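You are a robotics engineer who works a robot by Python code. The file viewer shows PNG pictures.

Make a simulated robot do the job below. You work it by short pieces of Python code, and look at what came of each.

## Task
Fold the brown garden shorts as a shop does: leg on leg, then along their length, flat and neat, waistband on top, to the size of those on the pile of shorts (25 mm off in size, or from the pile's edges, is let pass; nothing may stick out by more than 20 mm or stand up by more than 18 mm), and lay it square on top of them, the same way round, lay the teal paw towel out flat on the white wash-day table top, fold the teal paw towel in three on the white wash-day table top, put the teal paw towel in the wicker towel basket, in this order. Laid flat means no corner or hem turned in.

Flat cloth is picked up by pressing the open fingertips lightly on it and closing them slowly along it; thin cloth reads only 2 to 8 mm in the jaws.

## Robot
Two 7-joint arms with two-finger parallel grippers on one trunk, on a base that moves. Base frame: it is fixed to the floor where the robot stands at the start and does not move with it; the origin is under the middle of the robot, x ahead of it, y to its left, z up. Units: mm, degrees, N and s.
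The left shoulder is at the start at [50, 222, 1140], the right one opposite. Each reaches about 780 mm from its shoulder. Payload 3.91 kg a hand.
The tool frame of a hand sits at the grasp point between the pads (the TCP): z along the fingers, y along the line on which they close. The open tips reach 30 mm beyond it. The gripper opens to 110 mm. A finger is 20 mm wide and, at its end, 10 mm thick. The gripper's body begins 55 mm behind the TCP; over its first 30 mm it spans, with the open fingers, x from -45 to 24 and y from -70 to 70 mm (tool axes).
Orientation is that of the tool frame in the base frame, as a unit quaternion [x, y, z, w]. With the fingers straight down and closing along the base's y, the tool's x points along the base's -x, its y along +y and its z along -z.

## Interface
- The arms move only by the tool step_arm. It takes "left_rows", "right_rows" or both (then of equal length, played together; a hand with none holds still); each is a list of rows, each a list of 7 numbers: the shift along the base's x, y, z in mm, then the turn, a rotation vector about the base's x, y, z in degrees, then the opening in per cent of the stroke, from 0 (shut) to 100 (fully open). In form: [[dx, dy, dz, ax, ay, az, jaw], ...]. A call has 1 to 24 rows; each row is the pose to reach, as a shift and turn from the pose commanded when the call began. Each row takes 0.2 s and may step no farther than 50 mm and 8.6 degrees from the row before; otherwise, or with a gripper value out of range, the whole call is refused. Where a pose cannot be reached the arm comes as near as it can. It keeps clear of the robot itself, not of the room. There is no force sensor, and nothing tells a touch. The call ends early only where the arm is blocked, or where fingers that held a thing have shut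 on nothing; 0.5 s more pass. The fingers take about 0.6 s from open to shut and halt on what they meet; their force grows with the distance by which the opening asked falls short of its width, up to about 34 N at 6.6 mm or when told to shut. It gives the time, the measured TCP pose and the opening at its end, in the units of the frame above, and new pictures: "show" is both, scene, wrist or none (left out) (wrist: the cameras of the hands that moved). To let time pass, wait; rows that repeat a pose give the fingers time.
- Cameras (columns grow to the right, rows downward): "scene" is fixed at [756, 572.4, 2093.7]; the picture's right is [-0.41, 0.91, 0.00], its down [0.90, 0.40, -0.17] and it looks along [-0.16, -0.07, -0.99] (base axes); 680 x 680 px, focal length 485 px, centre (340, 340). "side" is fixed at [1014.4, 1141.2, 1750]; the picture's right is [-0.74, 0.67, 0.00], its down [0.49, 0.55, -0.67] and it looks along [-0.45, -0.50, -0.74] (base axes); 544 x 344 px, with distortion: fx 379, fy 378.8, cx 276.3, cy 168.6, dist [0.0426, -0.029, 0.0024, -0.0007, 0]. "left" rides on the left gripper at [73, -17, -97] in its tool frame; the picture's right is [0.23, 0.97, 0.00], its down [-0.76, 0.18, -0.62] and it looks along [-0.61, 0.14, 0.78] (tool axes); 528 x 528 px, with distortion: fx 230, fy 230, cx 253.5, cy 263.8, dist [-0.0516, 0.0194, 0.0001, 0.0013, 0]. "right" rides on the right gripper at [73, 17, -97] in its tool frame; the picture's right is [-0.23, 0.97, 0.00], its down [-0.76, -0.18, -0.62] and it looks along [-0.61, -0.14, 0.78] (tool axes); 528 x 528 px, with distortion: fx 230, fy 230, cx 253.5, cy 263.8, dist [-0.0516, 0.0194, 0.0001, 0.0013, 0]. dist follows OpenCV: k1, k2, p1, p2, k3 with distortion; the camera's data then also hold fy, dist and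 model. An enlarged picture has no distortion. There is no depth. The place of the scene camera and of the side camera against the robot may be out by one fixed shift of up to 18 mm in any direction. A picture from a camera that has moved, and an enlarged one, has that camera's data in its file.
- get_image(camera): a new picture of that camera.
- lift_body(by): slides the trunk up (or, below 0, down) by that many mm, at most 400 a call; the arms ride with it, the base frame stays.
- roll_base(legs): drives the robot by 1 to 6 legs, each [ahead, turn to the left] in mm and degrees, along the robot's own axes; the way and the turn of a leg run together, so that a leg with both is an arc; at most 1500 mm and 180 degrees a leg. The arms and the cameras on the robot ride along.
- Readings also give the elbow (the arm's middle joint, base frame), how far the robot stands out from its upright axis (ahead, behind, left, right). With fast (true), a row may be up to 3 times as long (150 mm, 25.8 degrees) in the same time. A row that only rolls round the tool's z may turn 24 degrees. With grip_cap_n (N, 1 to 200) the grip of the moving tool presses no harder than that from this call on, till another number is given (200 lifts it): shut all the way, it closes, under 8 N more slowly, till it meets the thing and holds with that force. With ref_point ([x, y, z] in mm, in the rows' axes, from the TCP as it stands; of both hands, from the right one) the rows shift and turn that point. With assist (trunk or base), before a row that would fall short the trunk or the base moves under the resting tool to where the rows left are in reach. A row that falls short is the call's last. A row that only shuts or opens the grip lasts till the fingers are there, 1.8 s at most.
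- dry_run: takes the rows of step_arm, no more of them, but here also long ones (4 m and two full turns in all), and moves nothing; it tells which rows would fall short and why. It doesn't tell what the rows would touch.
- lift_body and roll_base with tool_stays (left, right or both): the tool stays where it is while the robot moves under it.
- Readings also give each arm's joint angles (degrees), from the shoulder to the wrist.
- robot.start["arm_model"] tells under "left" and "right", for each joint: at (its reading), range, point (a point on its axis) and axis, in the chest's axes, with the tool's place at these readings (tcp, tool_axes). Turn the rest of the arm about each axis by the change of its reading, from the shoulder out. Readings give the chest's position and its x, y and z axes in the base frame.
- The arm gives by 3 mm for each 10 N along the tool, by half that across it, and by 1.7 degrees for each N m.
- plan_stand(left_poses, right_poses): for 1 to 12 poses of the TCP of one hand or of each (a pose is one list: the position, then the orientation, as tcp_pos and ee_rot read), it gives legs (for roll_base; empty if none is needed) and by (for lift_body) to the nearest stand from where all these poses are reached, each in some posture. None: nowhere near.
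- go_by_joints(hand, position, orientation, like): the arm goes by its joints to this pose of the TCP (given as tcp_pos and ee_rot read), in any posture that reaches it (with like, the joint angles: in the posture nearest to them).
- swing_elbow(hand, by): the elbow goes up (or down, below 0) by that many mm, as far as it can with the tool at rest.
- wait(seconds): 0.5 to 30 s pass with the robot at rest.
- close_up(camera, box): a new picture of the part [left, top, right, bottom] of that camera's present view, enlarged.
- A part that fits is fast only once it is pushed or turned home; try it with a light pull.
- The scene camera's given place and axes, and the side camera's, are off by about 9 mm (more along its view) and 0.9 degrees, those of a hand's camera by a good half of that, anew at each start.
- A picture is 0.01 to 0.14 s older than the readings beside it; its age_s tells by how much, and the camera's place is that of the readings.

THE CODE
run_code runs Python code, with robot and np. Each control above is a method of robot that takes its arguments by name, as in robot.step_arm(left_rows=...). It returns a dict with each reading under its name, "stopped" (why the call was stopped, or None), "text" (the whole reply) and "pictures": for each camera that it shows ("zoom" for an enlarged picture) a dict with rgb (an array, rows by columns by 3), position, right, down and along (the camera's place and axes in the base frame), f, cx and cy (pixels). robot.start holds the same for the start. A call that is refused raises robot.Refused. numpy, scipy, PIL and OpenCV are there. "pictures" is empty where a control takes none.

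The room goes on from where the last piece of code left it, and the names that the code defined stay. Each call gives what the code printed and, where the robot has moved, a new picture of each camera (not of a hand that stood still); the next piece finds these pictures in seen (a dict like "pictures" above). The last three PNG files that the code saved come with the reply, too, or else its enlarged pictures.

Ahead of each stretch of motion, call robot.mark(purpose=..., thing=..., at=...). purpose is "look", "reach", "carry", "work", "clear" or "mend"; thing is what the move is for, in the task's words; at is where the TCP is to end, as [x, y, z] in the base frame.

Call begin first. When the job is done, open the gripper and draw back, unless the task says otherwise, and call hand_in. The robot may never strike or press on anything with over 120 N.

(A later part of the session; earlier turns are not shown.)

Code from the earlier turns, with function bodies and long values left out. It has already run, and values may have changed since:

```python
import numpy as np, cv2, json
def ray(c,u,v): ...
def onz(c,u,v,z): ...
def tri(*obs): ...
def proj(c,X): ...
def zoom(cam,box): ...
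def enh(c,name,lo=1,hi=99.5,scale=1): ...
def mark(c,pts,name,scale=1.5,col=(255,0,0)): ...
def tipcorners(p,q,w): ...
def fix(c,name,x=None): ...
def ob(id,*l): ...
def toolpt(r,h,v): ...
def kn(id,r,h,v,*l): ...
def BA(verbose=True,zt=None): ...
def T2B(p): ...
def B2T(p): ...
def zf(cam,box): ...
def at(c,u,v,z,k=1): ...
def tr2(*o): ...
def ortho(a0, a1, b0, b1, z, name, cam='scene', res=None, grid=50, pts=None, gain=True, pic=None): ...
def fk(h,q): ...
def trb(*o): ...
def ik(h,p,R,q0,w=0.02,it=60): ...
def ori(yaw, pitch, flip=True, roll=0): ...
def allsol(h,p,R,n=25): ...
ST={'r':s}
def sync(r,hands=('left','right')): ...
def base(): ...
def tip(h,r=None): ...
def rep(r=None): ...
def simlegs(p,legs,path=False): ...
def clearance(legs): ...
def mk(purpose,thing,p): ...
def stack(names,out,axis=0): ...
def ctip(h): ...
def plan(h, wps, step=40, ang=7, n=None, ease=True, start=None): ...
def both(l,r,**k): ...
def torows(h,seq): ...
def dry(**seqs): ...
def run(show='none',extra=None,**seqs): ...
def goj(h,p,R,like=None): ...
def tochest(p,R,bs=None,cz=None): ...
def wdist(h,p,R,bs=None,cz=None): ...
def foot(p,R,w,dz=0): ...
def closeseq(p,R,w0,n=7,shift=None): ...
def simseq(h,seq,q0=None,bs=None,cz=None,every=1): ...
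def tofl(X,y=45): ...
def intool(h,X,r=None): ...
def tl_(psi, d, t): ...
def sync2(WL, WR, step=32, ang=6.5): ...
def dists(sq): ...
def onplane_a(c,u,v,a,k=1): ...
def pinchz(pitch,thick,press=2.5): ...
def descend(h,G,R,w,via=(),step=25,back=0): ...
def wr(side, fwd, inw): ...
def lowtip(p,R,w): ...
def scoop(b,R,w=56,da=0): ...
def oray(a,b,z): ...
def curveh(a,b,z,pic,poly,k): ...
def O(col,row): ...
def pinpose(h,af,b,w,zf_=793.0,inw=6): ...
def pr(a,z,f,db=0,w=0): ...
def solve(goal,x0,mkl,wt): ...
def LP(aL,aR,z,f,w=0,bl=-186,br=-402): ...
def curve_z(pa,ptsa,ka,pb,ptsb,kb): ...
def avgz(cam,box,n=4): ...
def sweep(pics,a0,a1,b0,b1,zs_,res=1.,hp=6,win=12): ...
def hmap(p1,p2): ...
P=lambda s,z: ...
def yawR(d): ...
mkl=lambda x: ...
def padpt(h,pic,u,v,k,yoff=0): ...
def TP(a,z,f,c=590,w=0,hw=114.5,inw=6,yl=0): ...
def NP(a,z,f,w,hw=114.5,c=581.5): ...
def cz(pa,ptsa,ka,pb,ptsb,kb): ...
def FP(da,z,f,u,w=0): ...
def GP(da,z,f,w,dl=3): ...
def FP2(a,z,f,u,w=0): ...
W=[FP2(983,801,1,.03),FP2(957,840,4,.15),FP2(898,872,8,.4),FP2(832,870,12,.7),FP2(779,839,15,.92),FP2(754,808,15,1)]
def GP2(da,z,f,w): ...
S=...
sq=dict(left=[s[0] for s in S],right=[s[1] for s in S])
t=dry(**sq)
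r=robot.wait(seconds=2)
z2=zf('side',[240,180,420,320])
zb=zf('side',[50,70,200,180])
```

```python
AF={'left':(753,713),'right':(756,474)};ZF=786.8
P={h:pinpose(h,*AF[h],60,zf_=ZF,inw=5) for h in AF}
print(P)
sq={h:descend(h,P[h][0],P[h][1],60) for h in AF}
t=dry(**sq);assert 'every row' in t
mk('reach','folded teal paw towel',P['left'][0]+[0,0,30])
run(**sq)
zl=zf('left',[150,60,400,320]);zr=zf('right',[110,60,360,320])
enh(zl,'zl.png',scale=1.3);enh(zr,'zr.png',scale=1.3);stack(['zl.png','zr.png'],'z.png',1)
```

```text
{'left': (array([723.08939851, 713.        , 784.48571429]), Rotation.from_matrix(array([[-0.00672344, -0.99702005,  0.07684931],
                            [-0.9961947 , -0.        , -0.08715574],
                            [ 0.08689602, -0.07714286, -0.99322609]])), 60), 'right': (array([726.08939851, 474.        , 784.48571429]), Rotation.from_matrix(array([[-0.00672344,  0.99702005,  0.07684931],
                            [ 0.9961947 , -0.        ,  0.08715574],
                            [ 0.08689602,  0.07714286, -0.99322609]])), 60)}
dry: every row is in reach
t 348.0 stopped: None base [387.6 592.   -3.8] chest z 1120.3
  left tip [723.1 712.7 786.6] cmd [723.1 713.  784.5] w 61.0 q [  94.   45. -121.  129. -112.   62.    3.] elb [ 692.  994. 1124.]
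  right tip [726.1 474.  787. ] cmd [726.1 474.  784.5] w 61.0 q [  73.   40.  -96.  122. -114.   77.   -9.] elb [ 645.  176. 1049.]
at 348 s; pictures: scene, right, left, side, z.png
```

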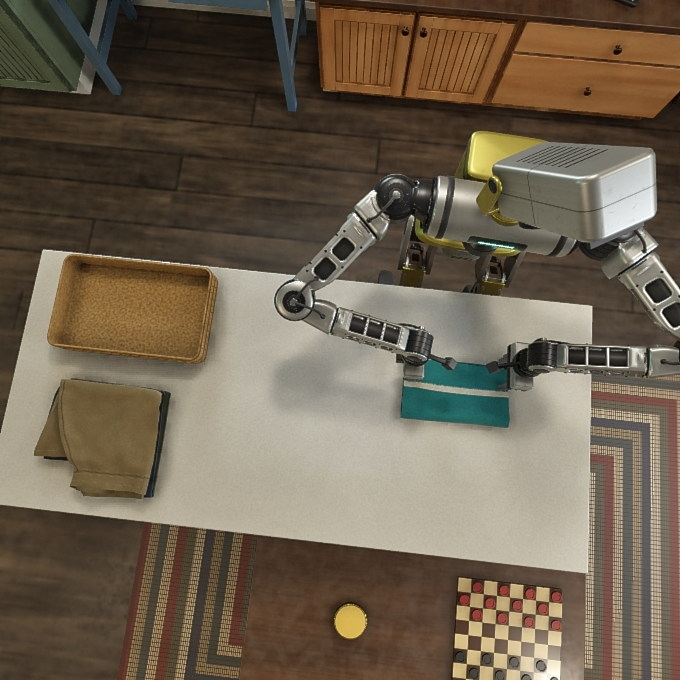

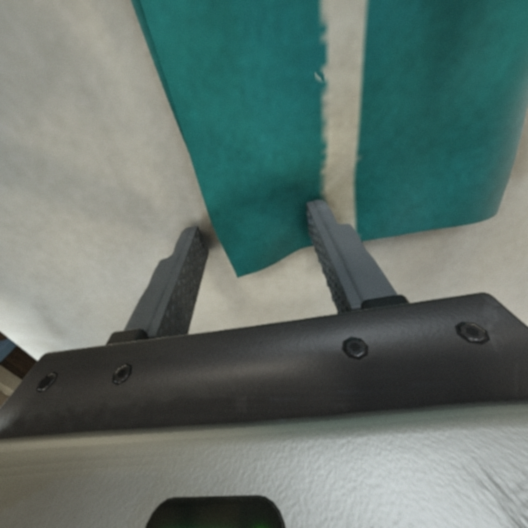

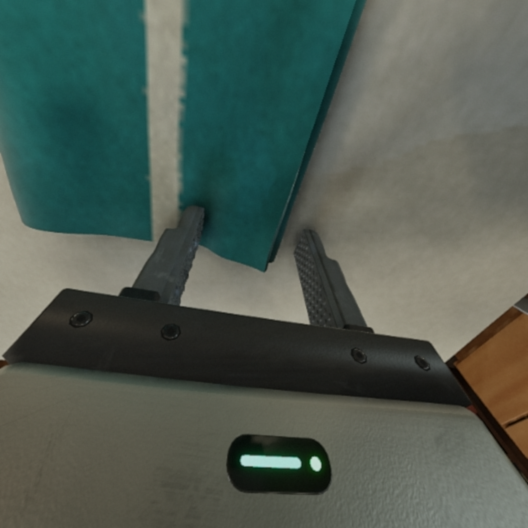

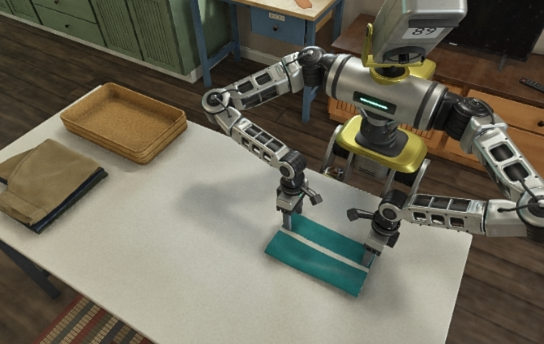

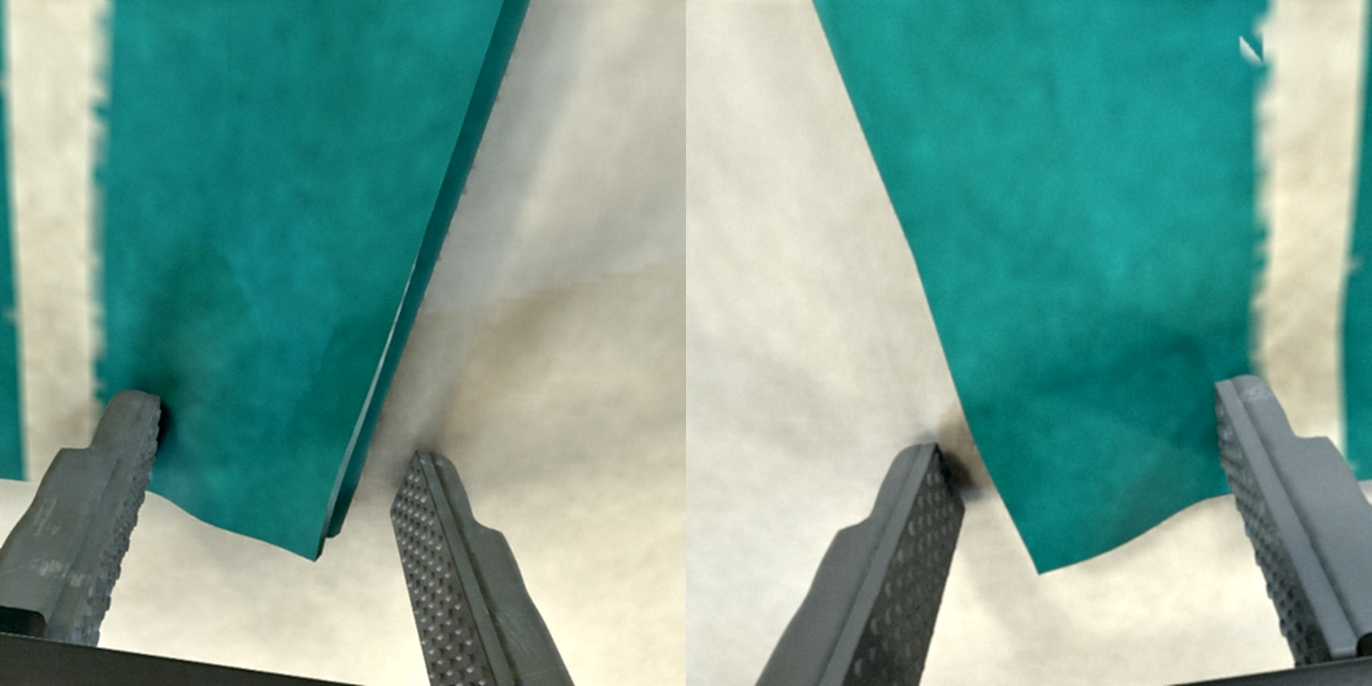

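```python
ws=[55,50,45,40,35,30,25,20,16]
sq={h:[pinpose(h,*AF[h],w,zf_=ZF,inw=5) for w in ws] for h in AF}
for h in sq: p,R,w=sq[h][-1]; sq[h]+=[(p,R,8),(p,R,0)]
run(**sq)
zl=zf('left',[150,60,400,320]);zr=zf('right',[110,60,360,320])
enh(zl,'zl.png',scale=1.3);enh(zr,'zr.png',scale=1.3);stack(['zl.png','zr.png'],'z.png',1)
z2=zf('side',[340,220,400,300]);enh(z2,'z2.png',scale=2)
```

```text
t 351.3 stopped: None base [387.7 592.   -3.7] chest z 1120.1
  left tip [744.9 712.2 787.2] cmd [745.2 713.  785.1] w 8.9 q [  93.   45. -121.  130. -122.   63.    7.] elb [ 691.  995. 1120.]
  right tip [748.6 474.3 788.8] cmd [748.2 474.  785.1] w 10.8 q [  73.   40.  -97.  124. -123.   76.   -6.] elb [ 644.  176. 1047.]
at 351 s; pictures: scene, right, left, side, z.png, z2.png
```

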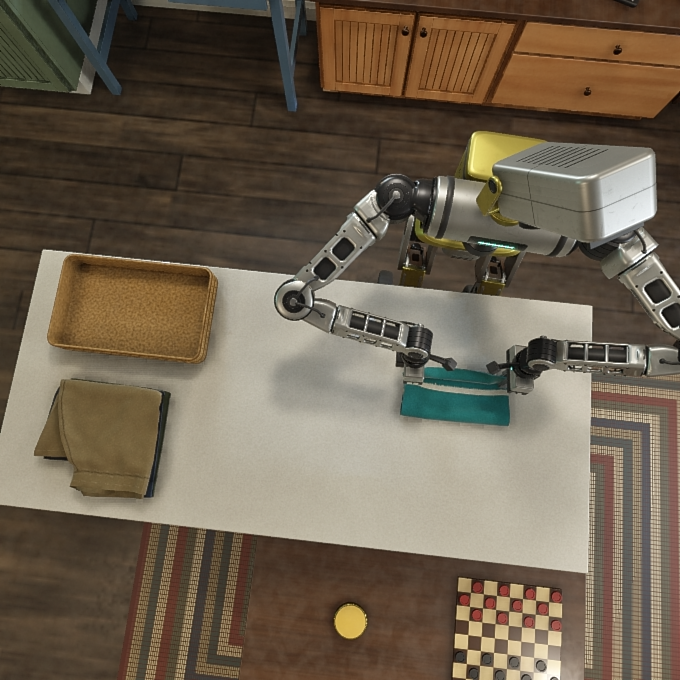

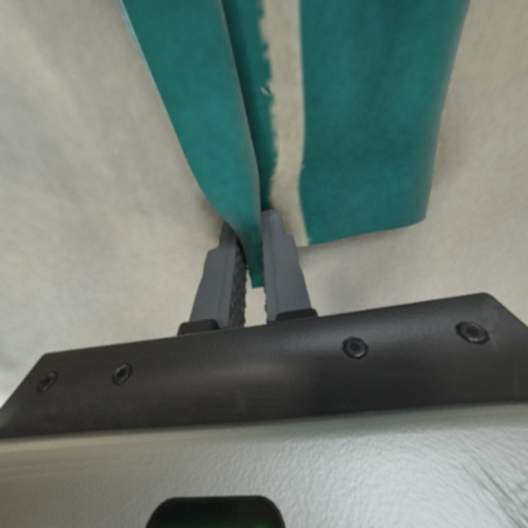

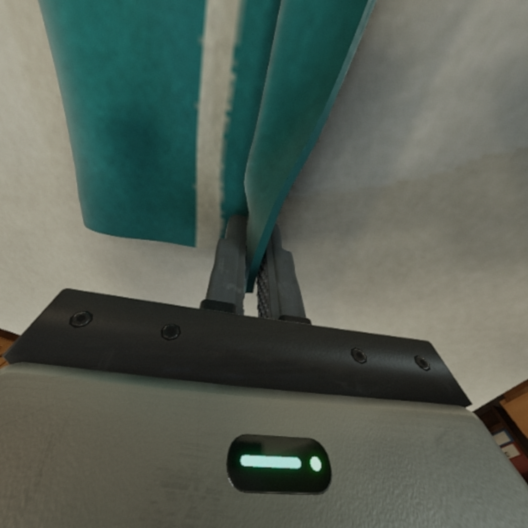

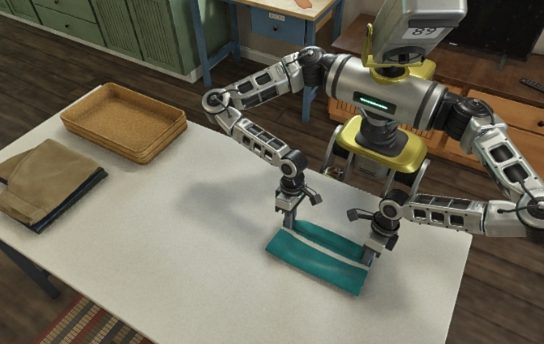

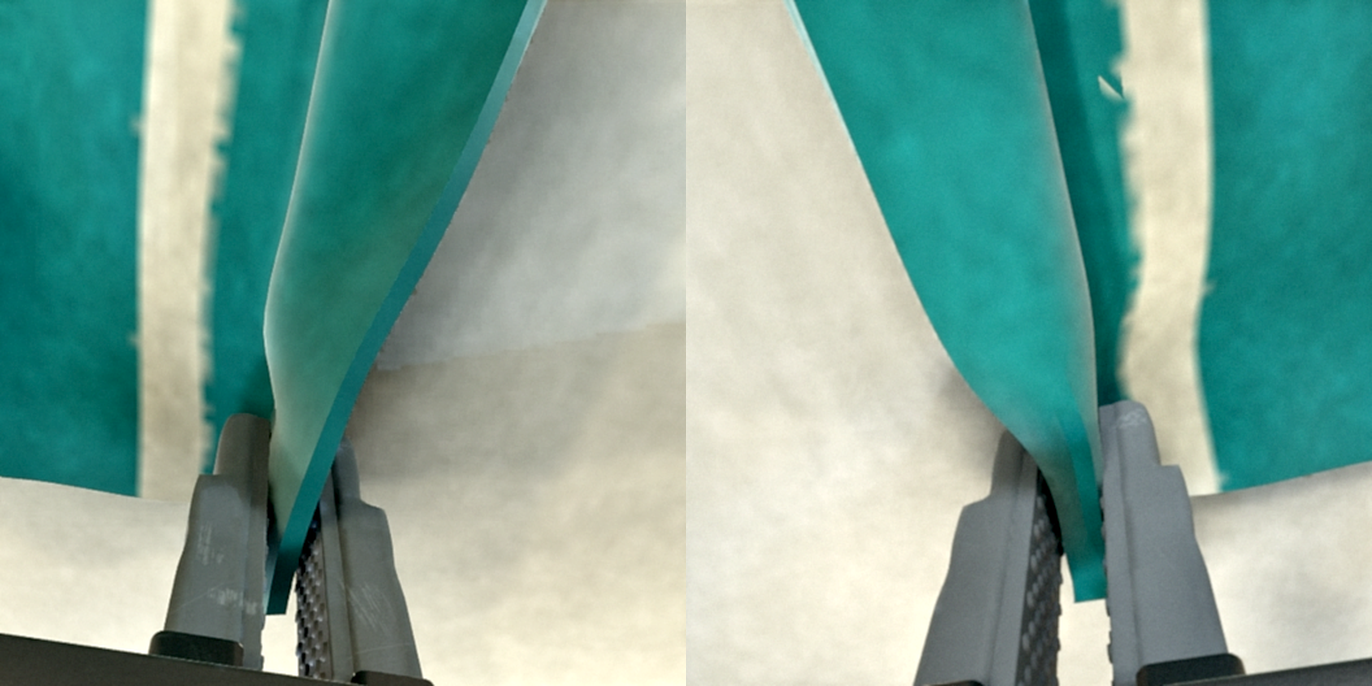

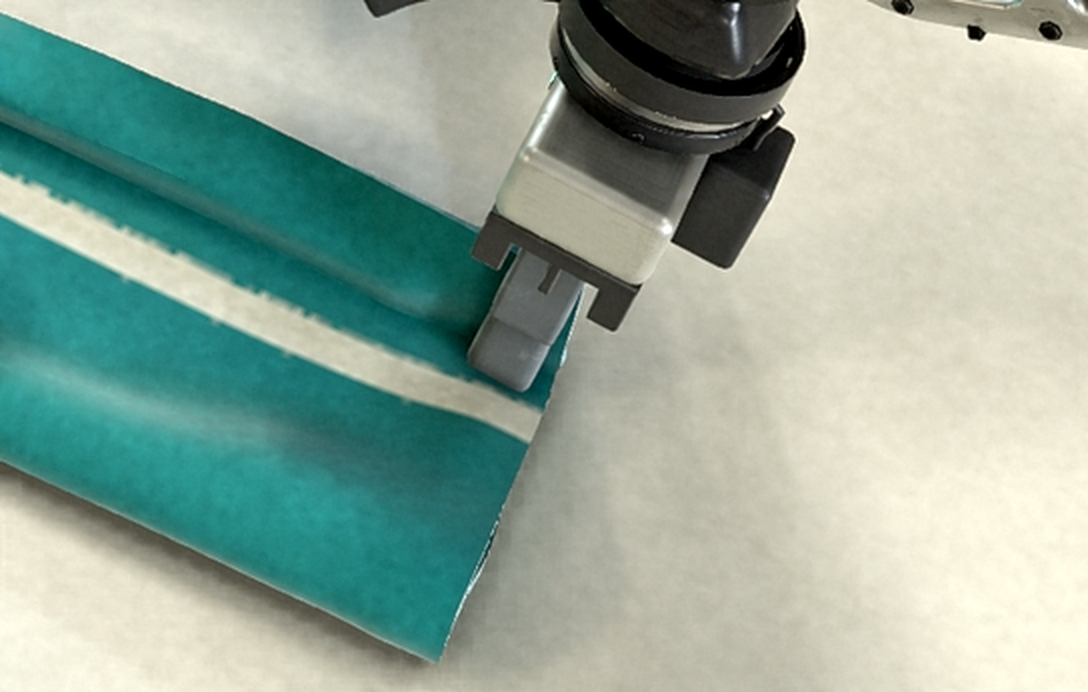

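```python
def HP(a,z,f,c=593.5,w=0,da=3): return (np.array([a,c+119,z],float),wr('left',f,5),w),(np.array([a+da,c-119,z],float),wr('right',f,5),w)
W=[HP(748,806,14),HP(765,860,17),HP(785,940,22),HP(790,1020,25)]
sq=sync2([w[0] for w in W],[w[1] for w in W],step=22)
t=dry(**sq);assert 'every row' in t
mk('carry','folded teal paw towel to the wicker basket',[610,-154,835])
run(**sq)
z2=zf('side',[250,110,420,280]);enh(z2,'z2.png',scale=2.5)
```

```text
dry: every row is in reach
t 354.5 stopped: None base [387.7 592.   -3.8] chest z 1120.6
  left tip [ 790.1  712.8 1020. ] cmd [ 790.   712.5 1020. ] w 8.6 q [ 123.   50. -102.  133.  -90.   79.   -5.] elb [ 644. 1016. 1228.]
  right tip [ 793.1  474.7 1019.7] cmd [ 793.   474.5 1020. ] w 9.7 q [ 98.  40. -77. 126. -98.  92. -10.] elb [ 653.  177. 1160.]
at 355 s; pictures: scene, right, left, side, z2.png
```

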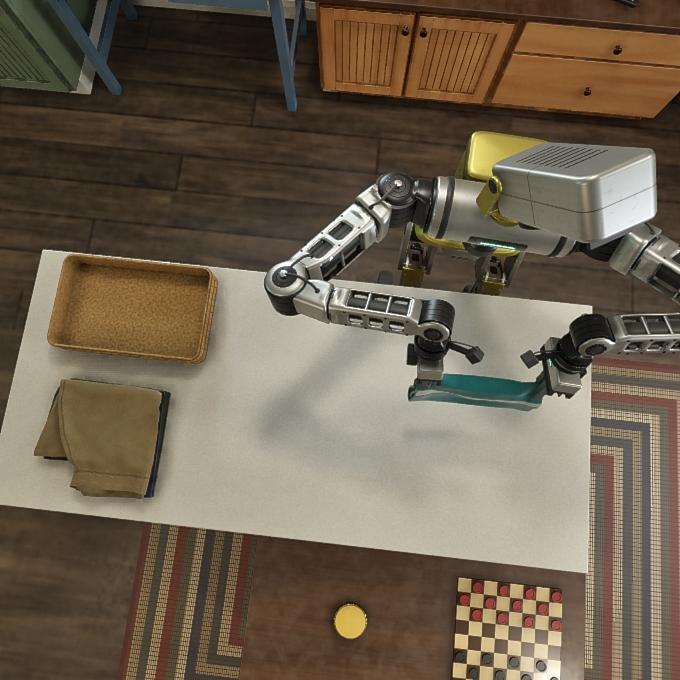

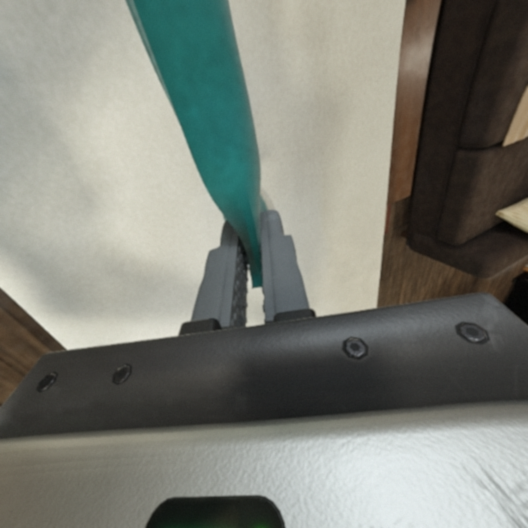

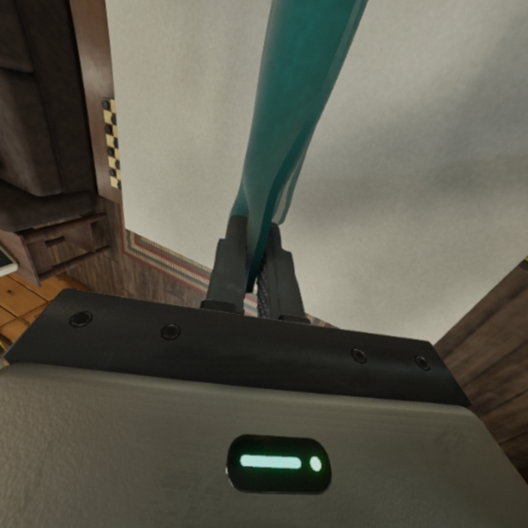

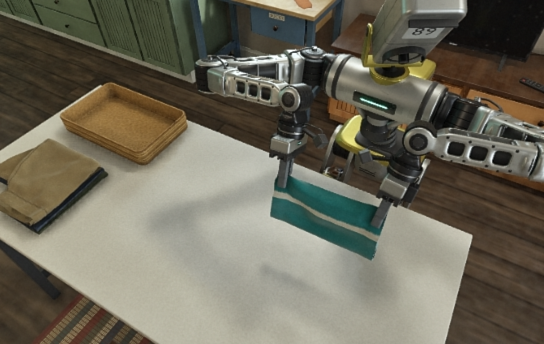

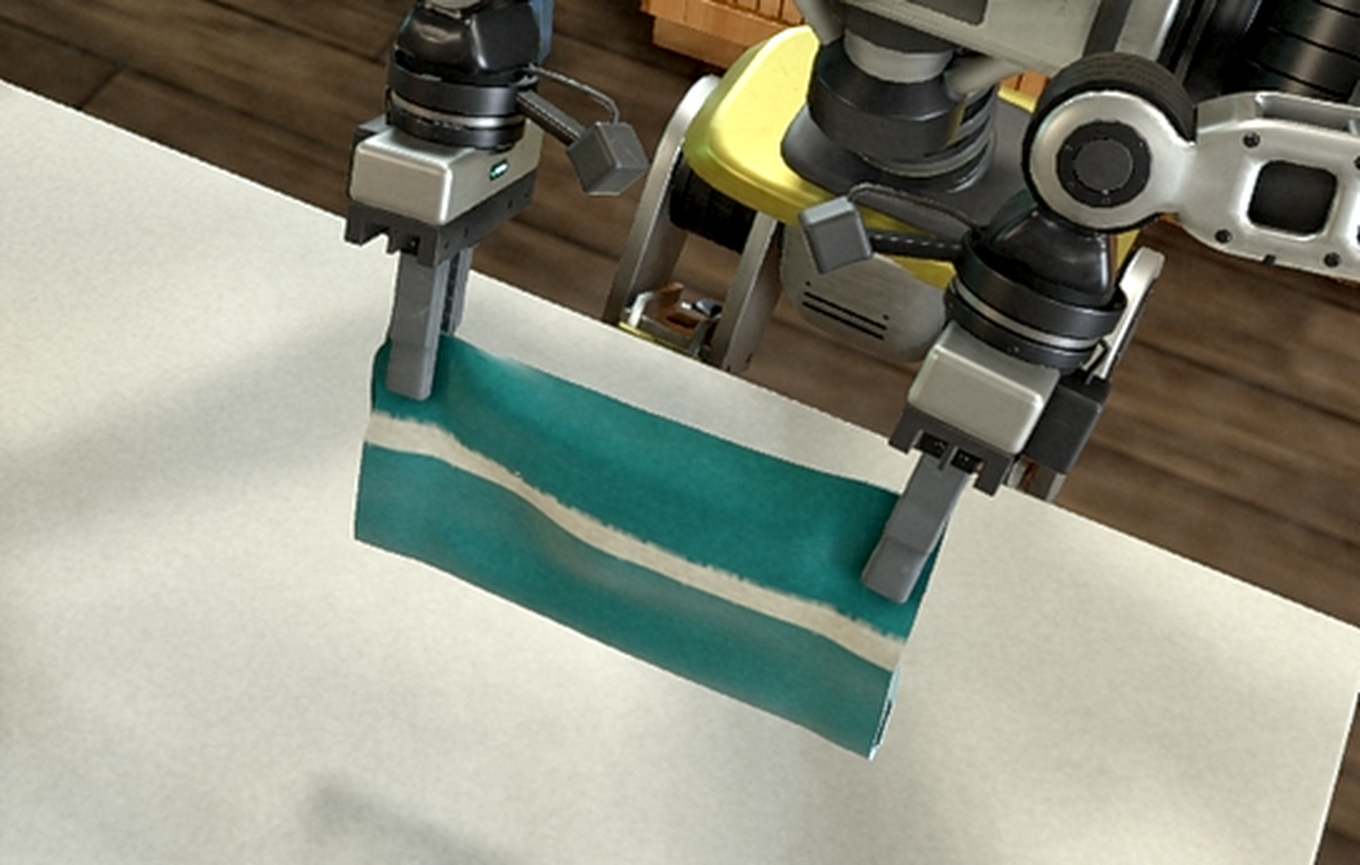

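```python
mkl=lambda x:[[x[0],-28],[x[1],-58],[x[2],0],[x[3],x[4]]]
legs=solve([305,-265,0],[-185,40,800,110,90],mkl,0.01);print(legs,simlegs(base(),legs),clearance(legs))
print(simlegs(base(),legs,True)[::25].round())
r=robot.roll_base(legs=legs);print([l for l in r['text'].split('\n') if l.split(':')[0] not in r]);sync(r);rep()
z2=zf('side',[0,20,200,200]);enh(z2,'z2.png',scale=2.5)
```

```text
[[-187.6, -28.0], [43.4, -58.0], [806.8, 0.0], [111.2, 89.8]] [ 305.02114527 -265.05364906    0.01085179] 44.74296445869777
[[ 384.  592.   -4.]
 [ 292.  611.  -18.]
 [ 212.  648.  -33.]
 [ 226.  632.  -62.]
 [ 231.  596.  -90.]
 [ 233.  193.  -90.]
 [ 234. -197.  -88.]
 [ 257. -246.  -43.]]
[]
t 368.6 stopped: None base [ 308.1 -267.5   -0.7] chest z 1120.6
  left tip [ 696.2 -127.1 1019.8] cmd [ 696.2 -127.1 1019.8] w 8.4 q [ 122.   50. -102.  132.  -90.   79.   -5.] elb [ 537.  168. 1228.]
  right tip [ 711.5 -363.9 1020.5] cmd [ 711.5 -363.9 1020.5] w 9.2 q [ 98.  40. -77. 126. -98.  92. -10.] elb [ 588. -669. 1160.]
at 369 s; pictures: scene, right, left, side, z2.png
```

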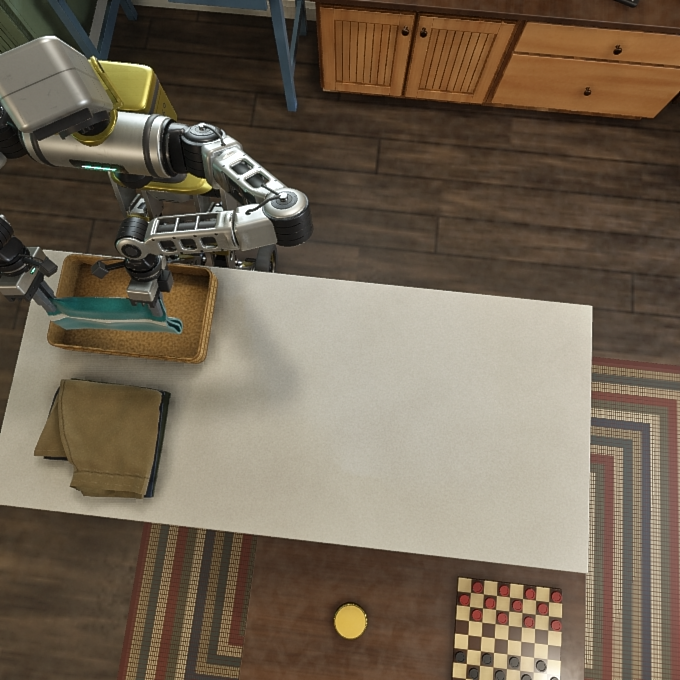

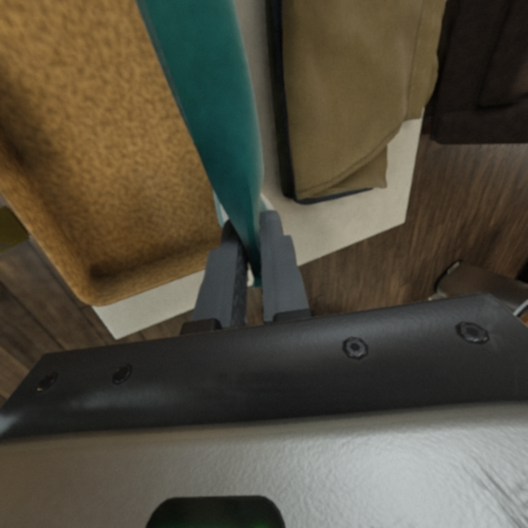

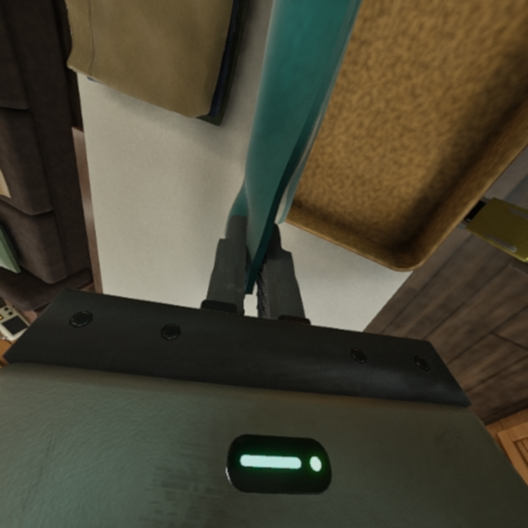

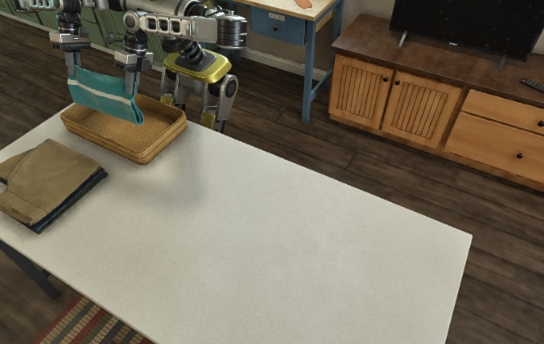

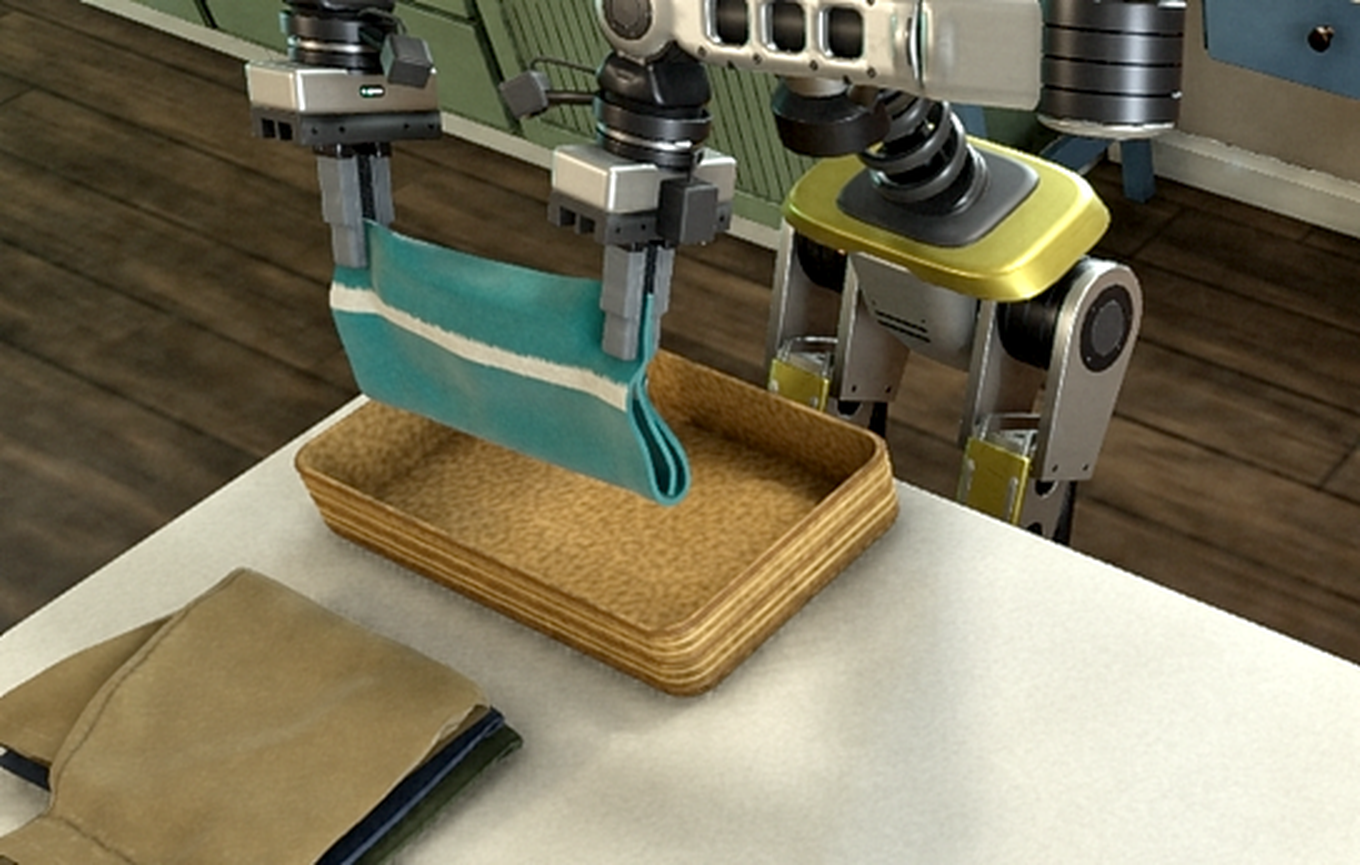

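```python
p1=avgz('scene',[110,290,215,365],2);p2=avgz('side',[110,110,175,165],2)
A,B,Z,C=sweep([p1,p2],640,700,-260,-200,np.arange(775,810,.5),hp=5,win=12);print(np.median(Z),np.median(C))
def BP(a,z,f,c=-273,w=0): return (np.array([a,c+118.6,z],float),wr('left',f,5),w),(np.array([a,c-118.6,z],float),wr('right',f,5),w)
W=[BP(728,970,27,-268),BP(736,915,30),BP(718,890,30),BP(680,852,25),BP(650,826,19),BP(635,816,15)]
sq=sync2([w[0] for w in W],[w[1] for w in W],step=18)
t=dry(**sq);dists(sq)
for p,R,w in sq['left'][-8:]: print([ (p+R.apply([x,y,-85])).round() for x,y in((-24,70),(-24,-70))])
```

```text
789.5 0.053182475
dry: every row is in reach
[237, 237, 237, 237, 237, 237, 237, 237, 237, 237, 237, 237, 237, 237, 237, 237, 237]
[array([ 613., -123.,  923.]), array([ 735., -123.,  992.])]
[array([ 602., -123.,  914.]), array([ 726., -123.,  979.])]
[array([ 591., -123.,  905.]), array([ 717., -123.,  967.])]
[array([ 581., -123.,  896.]), array([ 708., -123.,  955.])]
[array([ 570., -123.,  889.]), array([ 700., -123.,  942.])]
[array([ 560., -123.,  883.]), array([ 692., -123.,  930.])]
[array([ 551., -123.,  879.]), array([ 685., -123.,  919.])]
[array([ 546., -123.,  878.]), array([ 681., -123.,  914.])]
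at 369 s; pictures: scene, side, 488_zoom.png, 489_zoom.png, 490_zoom.png
```

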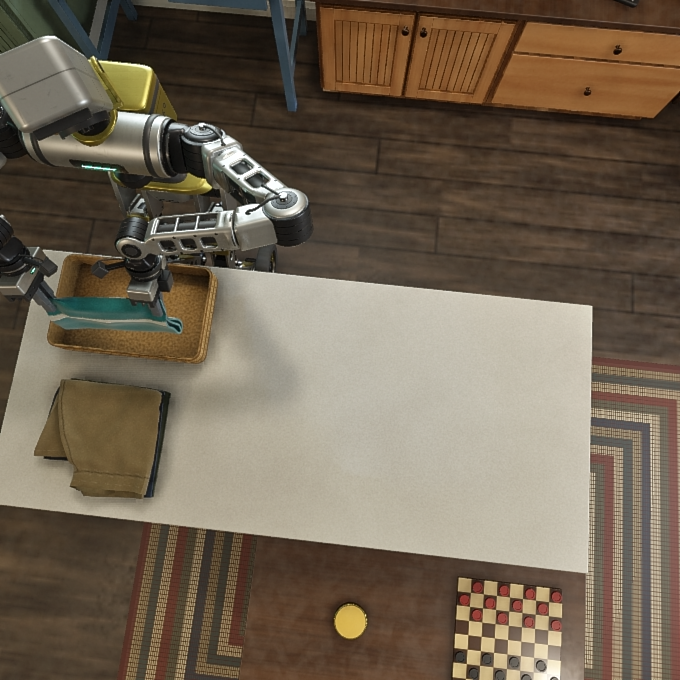

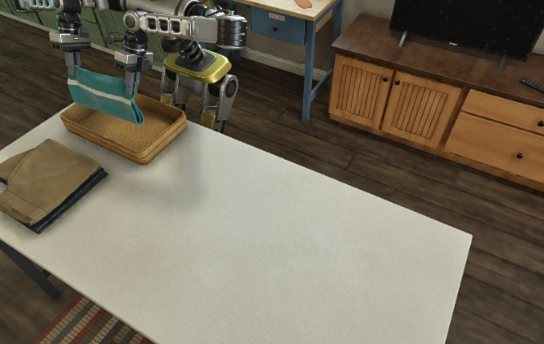

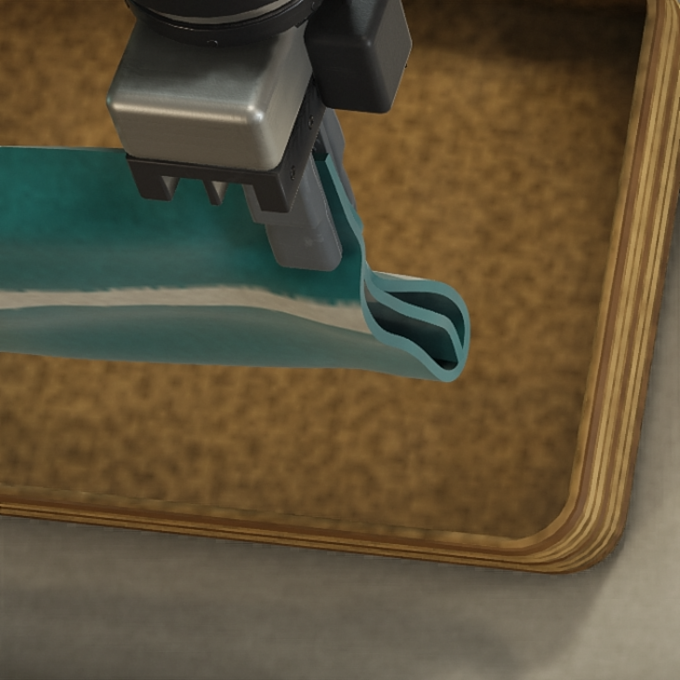

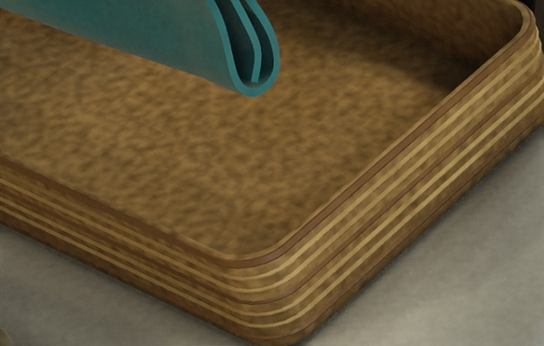

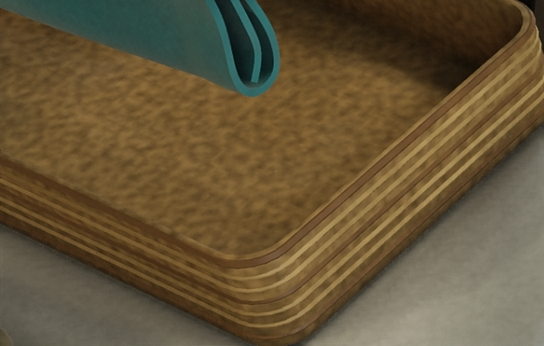

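```python
assert 'every row' in t
mk('carry','folded teal paw towel into the wicker basket',[627,-152,845])
run(**sq)
_=ortho(490,810,-510,-40,803,'bot.png',res=0.45)
zb=zf('side',[50,50,200,180]);enh(zb,'zb.png',scale=2.4)
```

```text
t 373.0 stopped: None base [ 308.2 -267.6   -0.7] chest z 1121.5
  left tip [ 635.5 -154.2  815.9] cmd [ 635.  -154.4  816. ] w 8.4 q [  94.   41. -118.  136. -124.   68.   13.] elb [ 596.  135. 1130.]
  right tip [ 635.4 -391.1  815.6] cmd [ 635.  -391.6  816. ] w 9.2 q [  73.   47.  -96.  136. -126.   81.    0.] elb [ 556. -696. 1056.]
bot.png a=810-0.450*row, b=-40-0.450*col
at 373 s; pictures: scene, right, left, side, bot.png, zb.png
```

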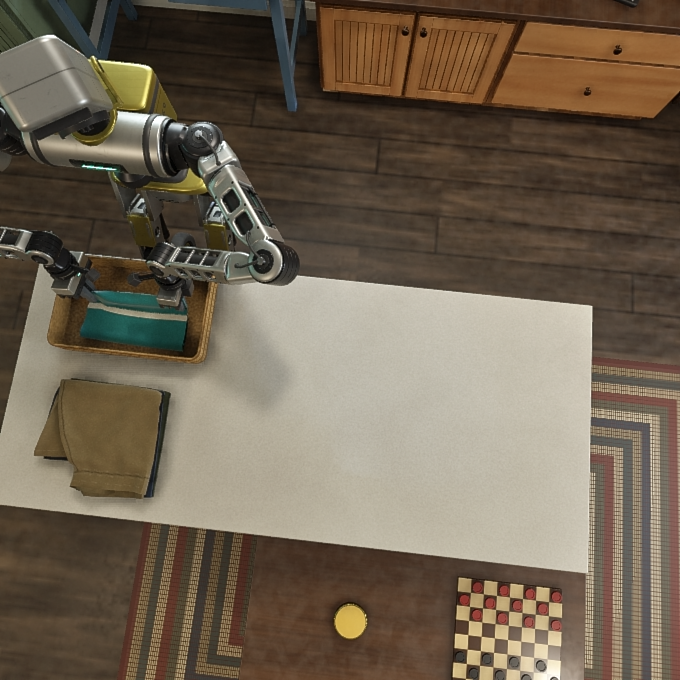

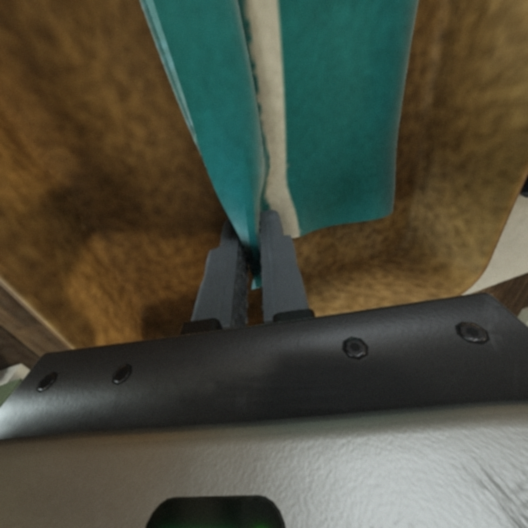

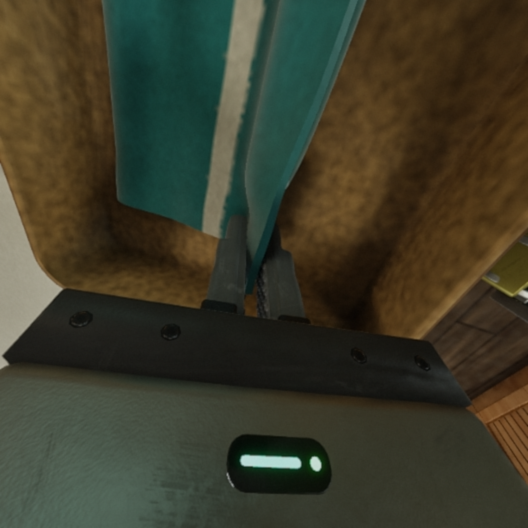

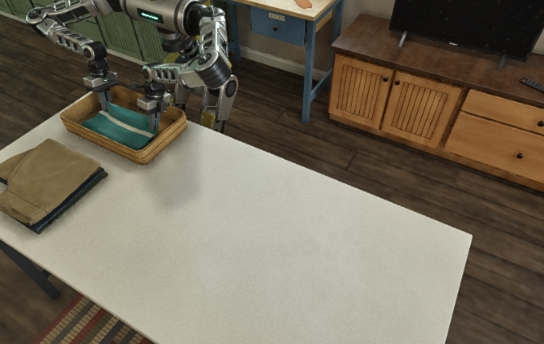

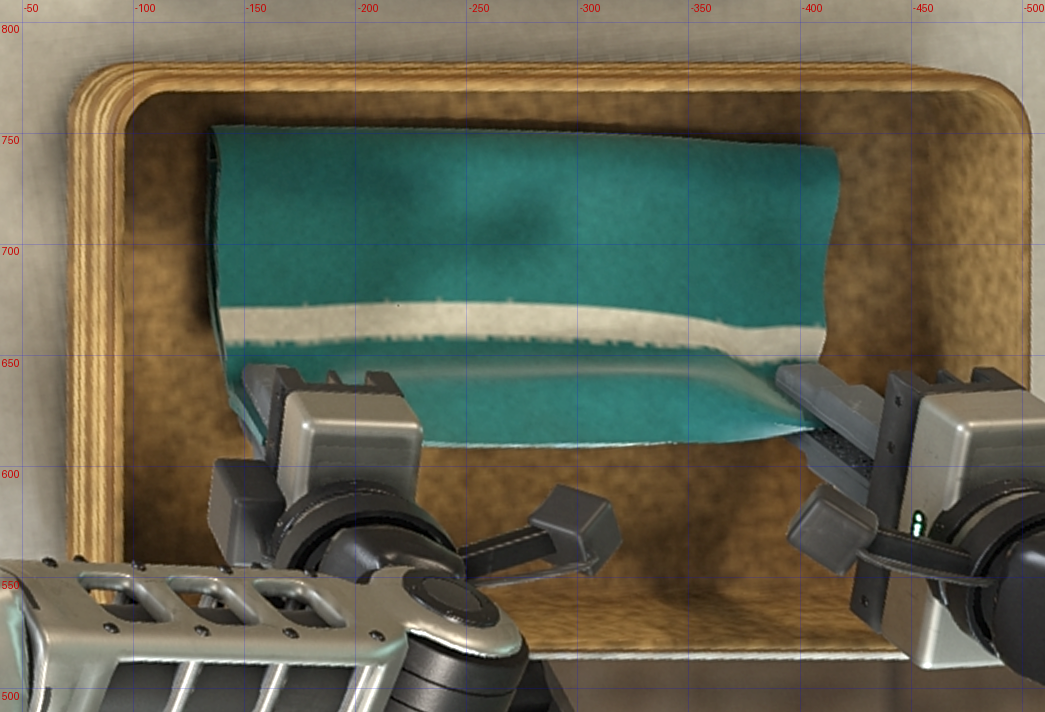

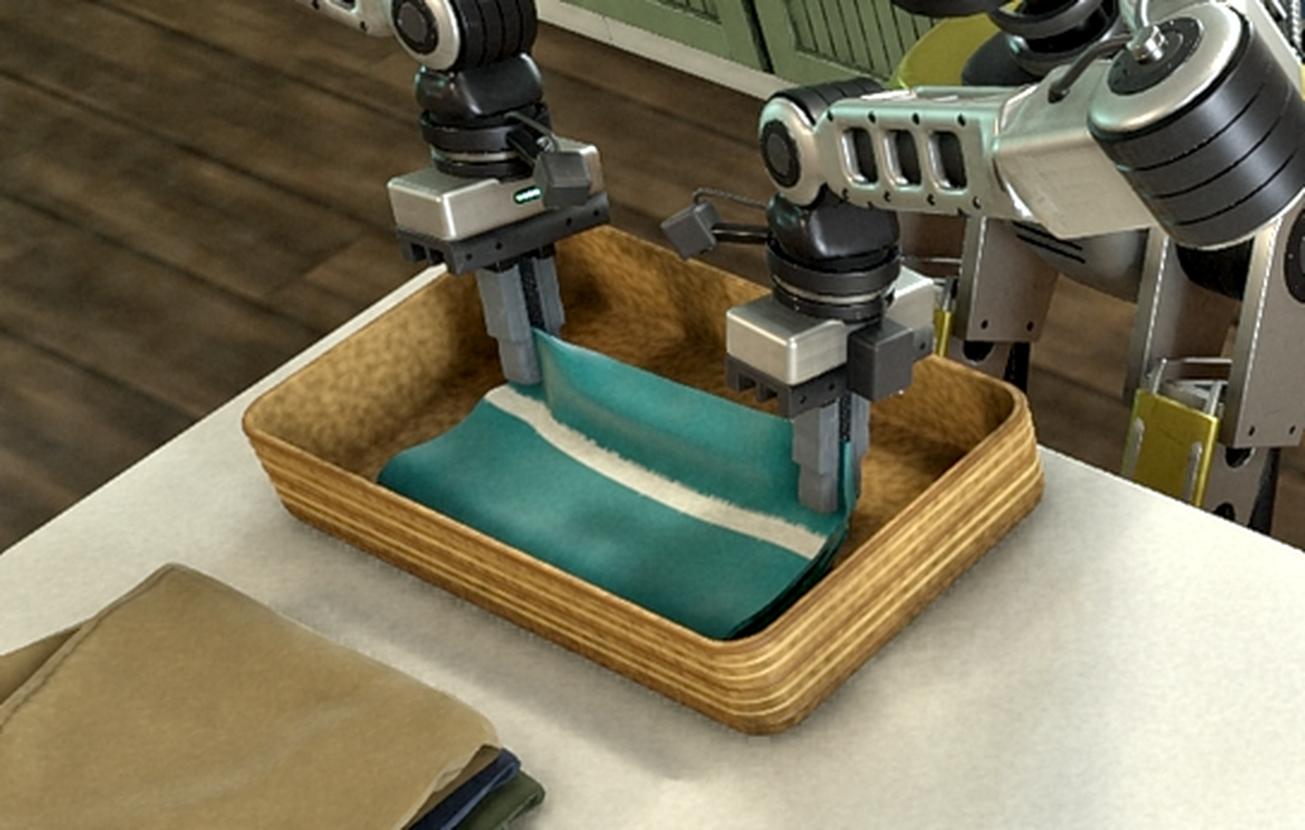

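```python
S=[BP(634,815,13,w=16),BP(628,815,10,w=28),BP(617,815,6,w=36),BP(606,815,2,w=42),BP(597,817,0,w=46),BP(595,830,0,w=46),BP(595,856,0,w=46),BP(597,890,0,w=54)]
sq=dict(left=[s[0] for s in S],right=[s[1] for s in S])
for h,p in(('left',[610,-100,1030]),('right',[610,-446,1030])):
    sq[h]+=plan(h,[(p,wr(h,0,5),110)],step=35,start=sq[h][-1],ease=False)
t=dry(**sq);assert 'every row' in t
mk('clear','teal paw towel',[610,-98,1060])
run(**sq)
r=robot.wait(seconds=1.5);ST['r']=r
_=ortho(490,1190,-540,-20,810,'bot.png',res=0.7)
zb=zf('side',[0,70,200,240]);enh(zb,'zb.png',scale=2.6)
```

```text
dry: every row is in reach
t 376.3 stopped: None base [ 308.2 -267.5   -0.7] chest z 1120.5
  left tip [ 609.7  -99.9 1029.9] cmd [ 610. -100. 1030.] w 109.9 q [123.  57. -97. 130. -61.  90. -16.] elb [ 513.  190. 1218.]
  right tip [ 610.5 -445.5 1030.2] cmd [ 610. -446. 1030.] w 109.9 q [100.  56. -71. 129. -67. 102. -13.] elb [ 530. -727. 1158.]
bot.png a=1190-0.700*row, b=-20-0.700*col
at 378 s; pictures: scene, right, left, side, bot.png, zb.png
```

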